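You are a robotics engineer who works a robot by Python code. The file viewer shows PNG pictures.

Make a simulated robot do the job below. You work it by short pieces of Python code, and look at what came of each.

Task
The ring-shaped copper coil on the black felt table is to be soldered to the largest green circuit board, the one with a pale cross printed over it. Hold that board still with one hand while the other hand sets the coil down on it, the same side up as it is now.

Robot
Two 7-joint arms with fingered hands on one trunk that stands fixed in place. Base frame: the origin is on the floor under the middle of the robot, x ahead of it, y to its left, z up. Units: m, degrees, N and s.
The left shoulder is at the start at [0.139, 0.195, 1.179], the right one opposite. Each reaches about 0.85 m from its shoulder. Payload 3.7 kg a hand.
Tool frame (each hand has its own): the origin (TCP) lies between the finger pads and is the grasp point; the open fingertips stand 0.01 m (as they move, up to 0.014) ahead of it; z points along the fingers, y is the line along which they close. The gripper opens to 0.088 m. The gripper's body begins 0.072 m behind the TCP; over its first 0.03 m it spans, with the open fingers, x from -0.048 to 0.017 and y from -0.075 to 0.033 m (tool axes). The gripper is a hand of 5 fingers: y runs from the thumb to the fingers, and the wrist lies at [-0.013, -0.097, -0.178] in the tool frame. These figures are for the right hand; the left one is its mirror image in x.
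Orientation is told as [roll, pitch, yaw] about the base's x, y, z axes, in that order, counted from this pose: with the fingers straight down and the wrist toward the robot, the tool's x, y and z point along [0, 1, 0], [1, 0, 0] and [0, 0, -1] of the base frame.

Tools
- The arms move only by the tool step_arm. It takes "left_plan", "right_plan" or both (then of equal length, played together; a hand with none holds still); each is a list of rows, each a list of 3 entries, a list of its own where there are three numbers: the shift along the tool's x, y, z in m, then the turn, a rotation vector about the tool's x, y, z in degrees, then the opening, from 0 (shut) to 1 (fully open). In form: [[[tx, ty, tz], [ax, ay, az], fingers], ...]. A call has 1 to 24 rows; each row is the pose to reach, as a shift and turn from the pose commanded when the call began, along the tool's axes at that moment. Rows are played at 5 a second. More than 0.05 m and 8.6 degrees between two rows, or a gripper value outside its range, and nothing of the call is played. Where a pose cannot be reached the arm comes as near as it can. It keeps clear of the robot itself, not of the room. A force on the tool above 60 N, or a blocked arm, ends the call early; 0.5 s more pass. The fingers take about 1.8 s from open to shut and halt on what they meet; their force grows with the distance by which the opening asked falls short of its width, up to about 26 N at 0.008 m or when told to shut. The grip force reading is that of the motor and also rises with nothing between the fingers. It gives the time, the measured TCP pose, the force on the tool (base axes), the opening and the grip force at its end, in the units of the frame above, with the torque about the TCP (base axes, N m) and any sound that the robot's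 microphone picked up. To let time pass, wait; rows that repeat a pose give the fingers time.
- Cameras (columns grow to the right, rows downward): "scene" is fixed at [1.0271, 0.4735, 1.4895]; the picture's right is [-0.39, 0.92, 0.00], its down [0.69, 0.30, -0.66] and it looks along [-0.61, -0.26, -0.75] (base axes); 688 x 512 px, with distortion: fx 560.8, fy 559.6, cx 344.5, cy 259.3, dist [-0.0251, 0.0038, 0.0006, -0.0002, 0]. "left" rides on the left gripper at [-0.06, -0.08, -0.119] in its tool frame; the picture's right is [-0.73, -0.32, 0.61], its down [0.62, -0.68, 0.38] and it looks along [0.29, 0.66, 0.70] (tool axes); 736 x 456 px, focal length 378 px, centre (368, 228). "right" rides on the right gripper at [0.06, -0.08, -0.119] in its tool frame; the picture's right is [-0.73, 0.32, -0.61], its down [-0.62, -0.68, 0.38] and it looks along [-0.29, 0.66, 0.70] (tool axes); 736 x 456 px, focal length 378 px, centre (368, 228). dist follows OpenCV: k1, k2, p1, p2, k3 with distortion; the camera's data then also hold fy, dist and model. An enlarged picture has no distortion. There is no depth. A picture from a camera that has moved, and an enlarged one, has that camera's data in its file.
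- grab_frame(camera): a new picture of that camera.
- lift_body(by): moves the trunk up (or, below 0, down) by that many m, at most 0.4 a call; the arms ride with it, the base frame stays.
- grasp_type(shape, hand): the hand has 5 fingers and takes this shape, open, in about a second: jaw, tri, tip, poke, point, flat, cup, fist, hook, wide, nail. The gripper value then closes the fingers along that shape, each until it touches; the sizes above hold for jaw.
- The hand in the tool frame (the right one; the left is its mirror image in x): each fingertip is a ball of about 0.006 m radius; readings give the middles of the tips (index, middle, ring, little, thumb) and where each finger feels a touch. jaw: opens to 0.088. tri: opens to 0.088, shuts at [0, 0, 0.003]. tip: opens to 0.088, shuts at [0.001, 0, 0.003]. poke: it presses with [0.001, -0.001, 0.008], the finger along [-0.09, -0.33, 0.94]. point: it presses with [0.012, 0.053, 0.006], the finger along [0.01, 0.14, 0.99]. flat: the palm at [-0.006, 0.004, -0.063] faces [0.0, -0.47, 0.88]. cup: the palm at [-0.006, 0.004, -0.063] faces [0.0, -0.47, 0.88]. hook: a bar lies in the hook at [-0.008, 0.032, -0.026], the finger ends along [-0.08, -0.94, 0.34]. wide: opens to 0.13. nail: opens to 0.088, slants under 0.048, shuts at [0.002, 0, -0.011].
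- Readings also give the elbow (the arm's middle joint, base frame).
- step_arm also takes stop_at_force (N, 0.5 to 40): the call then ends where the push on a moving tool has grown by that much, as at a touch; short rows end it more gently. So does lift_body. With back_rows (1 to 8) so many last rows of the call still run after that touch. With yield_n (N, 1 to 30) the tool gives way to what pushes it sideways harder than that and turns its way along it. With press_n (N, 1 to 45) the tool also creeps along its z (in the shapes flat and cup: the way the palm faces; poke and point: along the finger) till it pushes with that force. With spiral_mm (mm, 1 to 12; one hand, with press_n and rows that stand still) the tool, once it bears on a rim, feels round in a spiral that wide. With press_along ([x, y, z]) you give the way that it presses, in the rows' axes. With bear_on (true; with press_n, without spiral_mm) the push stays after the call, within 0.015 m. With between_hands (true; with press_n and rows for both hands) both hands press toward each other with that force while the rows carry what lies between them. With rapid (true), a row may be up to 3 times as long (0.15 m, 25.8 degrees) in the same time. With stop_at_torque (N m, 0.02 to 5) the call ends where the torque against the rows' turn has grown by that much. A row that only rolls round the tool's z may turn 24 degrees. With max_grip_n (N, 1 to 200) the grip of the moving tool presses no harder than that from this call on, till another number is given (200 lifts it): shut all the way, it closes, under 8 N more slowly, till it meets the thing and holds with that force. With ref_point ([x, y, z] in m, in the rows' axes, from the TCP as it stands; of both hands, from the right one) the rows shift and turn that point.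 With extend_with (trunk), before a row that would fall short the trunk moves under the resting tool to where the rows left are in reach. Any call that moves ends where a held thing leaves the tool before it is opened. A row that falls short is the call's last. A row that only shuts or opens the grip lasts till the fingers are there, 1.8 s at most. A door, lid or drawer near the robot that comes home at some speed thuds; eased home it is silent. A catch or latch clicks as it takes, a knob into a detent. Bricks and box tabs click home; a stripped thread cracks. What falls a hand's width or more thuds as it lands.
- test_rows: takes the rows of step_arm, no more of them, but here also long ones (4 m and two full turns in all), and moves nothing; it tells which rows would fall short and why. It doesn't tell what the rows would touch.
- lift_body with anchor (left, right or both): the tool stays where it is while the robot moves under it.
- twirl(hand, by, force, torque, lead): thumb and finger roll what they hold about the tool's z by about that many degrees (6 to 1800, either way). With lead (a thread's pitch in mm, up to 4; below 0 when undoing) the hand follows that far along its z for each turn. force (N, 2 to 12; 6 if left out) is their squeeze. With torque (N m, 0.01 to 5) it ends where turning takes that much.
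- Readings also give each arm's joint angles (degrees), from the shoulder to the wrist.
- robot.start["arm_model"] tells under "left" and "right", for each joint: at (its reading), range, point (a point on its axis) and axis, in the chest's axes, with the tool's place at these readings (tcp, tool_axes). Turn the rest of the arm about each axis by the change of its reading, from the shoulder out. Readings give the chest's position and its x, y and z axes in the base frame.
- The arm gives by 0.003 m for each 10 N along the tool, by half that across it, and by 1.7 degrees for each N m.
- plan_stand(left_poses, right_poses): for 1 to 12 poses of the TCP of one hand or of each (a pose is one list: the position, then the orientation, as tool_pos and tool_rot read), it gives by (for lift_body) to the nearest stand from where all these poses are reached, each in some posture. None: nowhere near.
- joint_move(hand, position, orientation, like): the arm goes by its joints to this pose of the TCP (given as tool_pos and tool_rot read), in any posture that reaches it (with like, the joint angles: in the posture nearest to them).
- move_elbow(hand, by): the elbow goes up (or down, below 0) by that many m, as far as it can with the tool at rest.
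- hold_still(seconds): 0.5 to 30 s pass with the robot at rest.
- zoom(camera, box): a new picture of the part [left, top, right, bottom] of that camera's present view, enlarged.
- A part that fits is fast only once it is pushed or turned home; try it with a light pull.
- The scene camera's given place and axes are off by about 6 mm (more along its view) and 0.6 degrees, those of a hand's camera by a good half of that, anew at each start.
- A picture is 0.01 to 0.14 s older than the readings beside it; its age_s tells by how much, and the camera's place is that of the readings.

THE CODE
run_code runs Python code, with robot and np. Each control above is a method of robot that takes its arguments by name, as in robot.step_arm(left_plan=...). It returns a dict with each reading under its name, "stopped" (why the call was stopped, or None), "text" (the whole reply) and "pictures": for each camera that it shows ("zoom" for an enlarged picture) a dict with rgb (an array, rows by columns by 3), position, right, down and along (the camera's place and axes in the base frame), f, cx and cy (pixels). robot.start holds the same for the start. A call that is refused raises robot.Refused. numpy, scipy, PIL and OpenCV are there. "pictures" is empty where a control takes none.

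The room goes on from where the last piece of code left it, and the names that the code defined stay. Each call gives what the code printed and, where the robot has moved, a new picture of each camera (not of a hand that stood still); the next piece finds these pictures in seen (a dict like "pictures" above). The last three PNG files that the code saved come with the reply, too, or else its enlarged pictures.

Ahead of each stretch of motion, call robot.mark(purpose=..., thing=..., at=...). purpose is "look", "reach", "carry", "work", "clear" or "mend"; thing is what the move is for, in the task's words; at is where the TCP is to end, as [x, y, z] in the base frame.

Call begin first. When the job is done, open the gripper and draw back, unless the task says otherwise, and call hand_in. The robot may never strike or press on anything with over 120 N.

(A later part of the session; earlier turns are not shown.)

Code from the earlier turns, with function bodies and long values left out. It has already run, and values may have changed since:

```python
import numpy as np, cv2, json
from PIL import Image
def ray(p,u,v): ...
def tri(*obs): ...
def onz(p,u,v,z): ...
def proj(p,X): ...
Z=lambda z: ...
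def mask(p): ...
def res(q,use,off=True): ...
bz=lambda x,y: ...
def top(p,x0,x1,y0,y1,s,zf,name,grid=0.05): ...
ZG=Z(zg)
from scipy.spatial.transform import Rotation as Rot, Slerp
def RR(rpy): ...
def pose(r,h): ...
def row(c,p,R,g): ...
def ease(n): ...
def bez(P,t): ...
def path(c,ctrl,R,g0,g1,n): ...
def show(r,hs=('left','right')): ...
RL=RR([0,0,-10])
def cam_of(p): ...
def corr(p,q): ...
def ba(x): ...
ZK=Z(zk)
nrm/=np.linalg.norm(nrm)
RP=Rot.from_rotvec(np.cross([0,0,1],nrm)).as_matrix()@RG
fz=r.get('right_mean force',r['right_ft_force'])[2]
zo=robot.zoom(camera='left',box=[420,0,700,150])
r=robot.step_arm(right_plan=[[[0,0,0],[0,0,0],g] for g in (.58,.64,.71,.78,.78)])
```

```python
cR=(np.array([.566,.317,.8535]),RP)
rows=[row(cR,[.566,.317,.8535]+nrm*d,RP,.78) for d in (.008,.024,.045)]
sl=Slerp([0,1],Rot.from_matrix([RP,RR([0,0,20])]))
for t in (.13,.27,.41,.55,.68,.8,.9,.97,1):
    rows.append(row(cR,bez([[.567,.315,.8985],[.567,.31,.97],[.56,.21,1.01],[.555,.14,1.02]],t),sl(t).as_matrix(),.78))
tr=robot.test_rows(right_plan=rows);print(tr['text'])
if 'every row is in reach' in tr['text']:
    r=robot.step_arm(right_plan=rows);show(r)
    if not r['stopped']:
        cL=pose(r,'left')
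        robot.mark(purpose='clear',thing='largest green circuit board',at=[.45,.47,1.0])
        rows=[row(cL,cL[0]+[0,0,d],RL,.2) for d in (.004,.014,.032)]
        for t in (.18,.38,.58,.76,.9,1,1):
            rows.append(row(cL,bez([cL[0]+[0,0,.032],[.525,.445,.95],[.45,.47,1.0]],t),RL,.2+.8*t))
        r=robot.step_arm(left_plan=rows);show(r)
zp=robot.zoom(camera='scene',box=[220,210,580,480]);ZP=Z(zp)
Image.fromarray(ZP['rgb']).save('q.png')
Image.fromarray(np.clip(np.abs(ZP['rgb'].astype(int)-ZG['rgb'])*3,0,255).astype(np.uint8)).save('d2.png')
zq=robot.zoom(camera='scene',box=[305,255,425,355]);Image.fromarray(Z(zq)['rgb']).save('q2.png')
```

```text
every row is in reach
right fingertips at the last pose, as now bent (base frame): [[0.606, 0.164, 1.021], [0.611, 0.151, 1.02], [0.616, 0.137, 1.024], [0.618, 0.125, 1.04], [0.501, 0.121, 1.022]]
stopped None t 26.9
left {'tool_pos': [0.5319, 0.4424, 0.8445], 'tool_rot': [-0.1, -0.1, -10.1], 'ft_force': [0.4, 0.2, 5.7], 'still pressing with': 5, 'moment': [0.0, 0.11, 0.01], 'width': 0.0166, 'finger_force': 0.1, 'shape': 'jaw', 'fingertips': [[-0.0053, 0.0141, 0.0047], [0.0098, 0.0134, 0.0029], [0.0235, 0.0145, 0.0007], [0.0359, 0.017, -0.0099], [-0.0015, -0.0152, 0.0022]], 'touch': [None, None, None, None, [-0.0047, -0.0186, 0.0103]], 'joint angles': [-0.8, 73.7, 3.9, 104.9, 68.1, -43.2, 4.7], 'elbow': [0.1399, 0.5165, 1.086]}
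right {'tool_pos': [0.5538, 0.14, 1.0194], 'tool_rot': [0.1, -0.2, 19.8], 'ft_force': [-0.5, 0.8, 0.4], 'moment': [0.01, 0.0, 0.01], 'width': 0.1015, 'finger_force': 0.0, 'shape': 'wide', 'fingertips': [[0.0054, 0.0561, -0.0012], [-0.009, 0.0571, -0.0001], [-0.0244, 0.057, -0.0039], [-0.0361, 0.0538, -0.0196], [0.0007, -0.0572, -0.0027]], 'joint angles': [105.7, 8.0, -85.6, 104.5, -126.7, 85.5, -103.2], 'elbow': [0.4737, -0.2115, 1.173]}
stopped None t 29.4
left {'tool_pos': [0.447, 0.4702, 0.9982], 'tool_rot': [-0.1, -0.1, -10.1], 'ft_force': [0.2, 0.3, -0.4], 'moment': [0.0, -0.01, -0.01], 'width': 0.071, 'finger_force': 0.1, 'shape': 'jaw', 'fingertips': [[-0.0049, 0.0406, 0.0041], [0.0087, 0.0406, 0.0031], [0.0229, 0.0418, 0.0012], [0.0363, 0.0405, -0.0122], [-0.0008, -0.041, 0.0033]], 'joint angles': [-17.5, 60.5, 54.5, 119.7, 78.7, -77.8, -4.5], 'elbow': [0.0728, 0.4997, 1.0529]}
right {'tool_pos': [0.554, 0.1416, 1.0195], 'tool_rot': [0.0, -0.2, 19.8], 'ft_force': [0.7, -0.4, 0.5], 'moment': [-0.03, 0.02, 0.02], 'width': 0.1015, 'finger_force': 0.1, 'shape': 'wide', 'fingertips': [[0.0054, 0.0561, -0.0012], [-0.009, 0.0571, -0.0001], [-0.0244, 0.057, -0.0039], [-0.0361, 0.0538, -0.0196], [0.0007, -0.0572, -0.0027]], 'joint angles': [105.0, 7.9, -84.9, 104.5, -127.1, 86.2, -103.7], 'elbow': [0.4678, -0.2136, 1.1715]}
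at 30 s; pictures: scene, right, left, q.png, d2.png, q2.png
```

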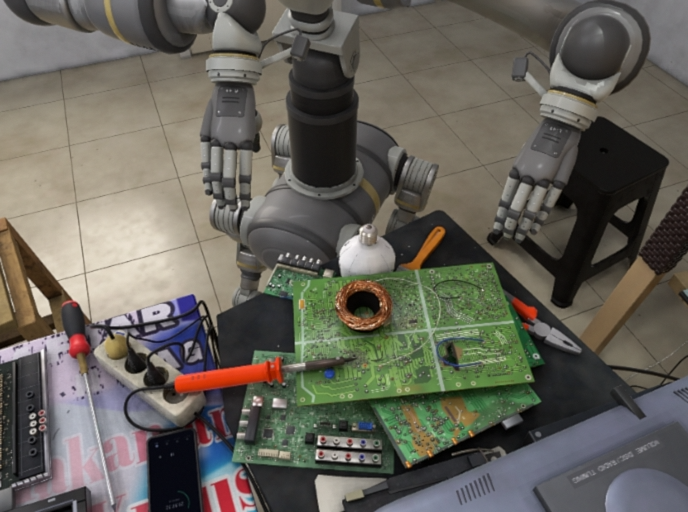

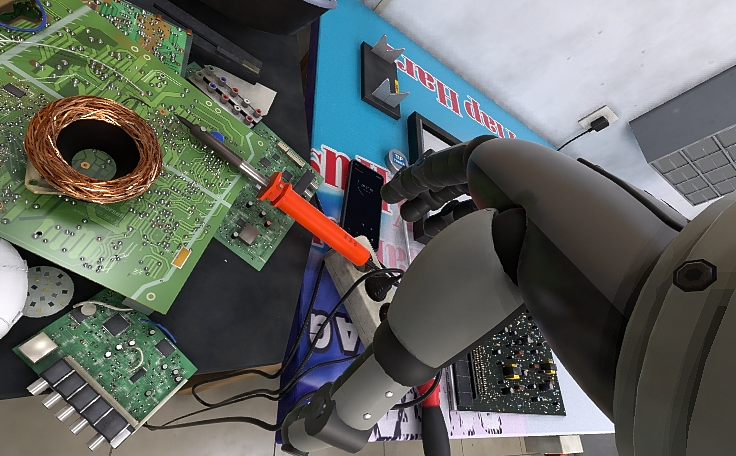

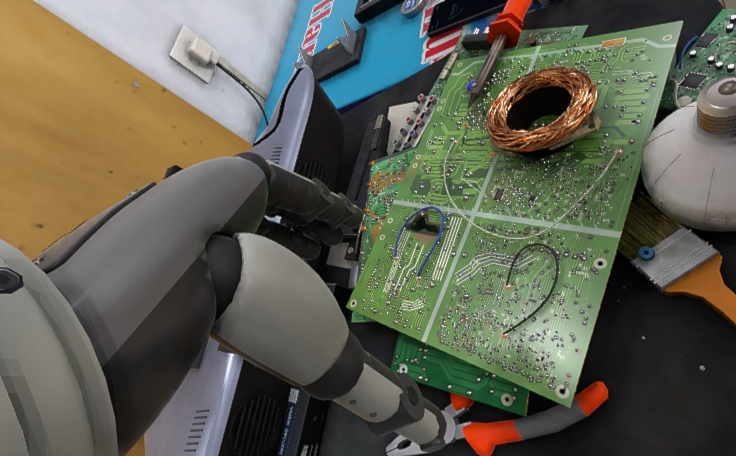

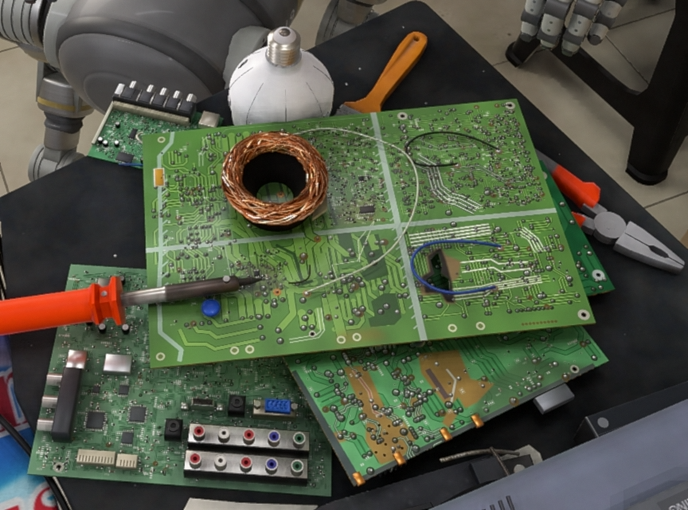

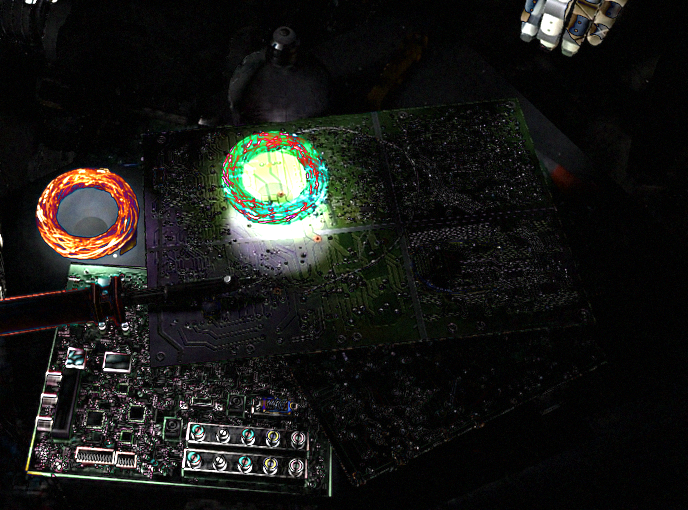

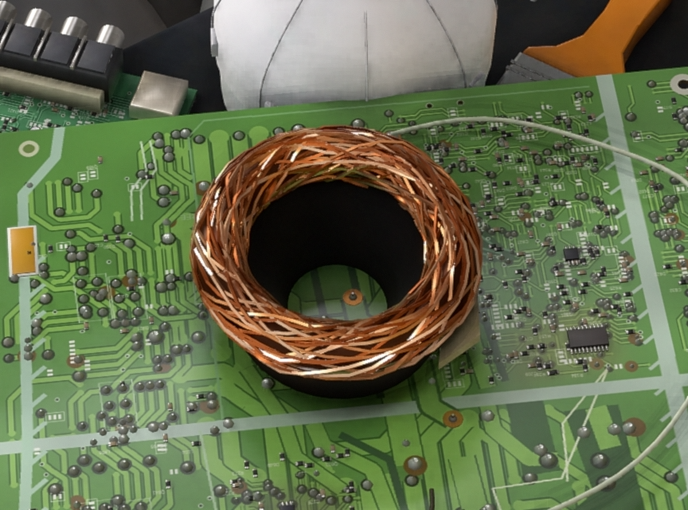

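```python
def shift(a,b,box):
    x0,y0,x1,y1=box;g=lambda p:cv2.resize(cv2.cvtColor(np.ascontiguousarray(p['rgb']),cv2.COLOR_RGB2GRAY),None,fx=4,fy=4,interpolation=cv2.INTER_CUBIC)
    A,Bm=g(a),g(b);t=A[4*y0:4*y1,4*x0:4*x1];s=Bm[4*(y0-8):4*(y1+8),4*(x0-8):4*(x1+8)]
    _,v,_,l=cv2.minMaxLoc(cv2.matchTemplate(s,t,cv2.TM_CCOEFF_NORMED));return ((np.array(l)/4-8)*.8/a['f']*1000).round(1),round(v,2)
for n,b in dict(lowL=(70,405,140,470),lowR=(190,420,310,480),bigL=(150,135,210,250),bigR=(440,220,550,320),iron=(90,280,260,305),bulb=(240,30,330,110)).items(): print(n,'mm',shift(ZG,ZP,b),'before the grasp',shift(ZG,ZK,b))
```

```text
lowL mm (array([1.3, 1.7]), 0.97) before the grasp (array([0., 0.]), 0.99)
lowR mm (array([1.5, 0.8]), 0.98) before the grasp (array([0., 0.]), 1.0)
bigL mm (array([0. , 0.2]), 0.97) before the grasp (array([0., 0.]), 0.98)
bigR mm (array([0., 0.]), 0.98) before the grasp (array([0., 0.]), 0.65)
iron mm (array([-0.2,  0. ]), 0.95) before the grasp (array([-0.2,  0. ]), 0.99)
bulb mm (array([0., 0.]), 0.99) before the grasp (array([0., 0.]), 0.98)
at 30 s; pictures: none, as the robot has not moved
```

Request:
hand_in()

```text
Handed in.
```

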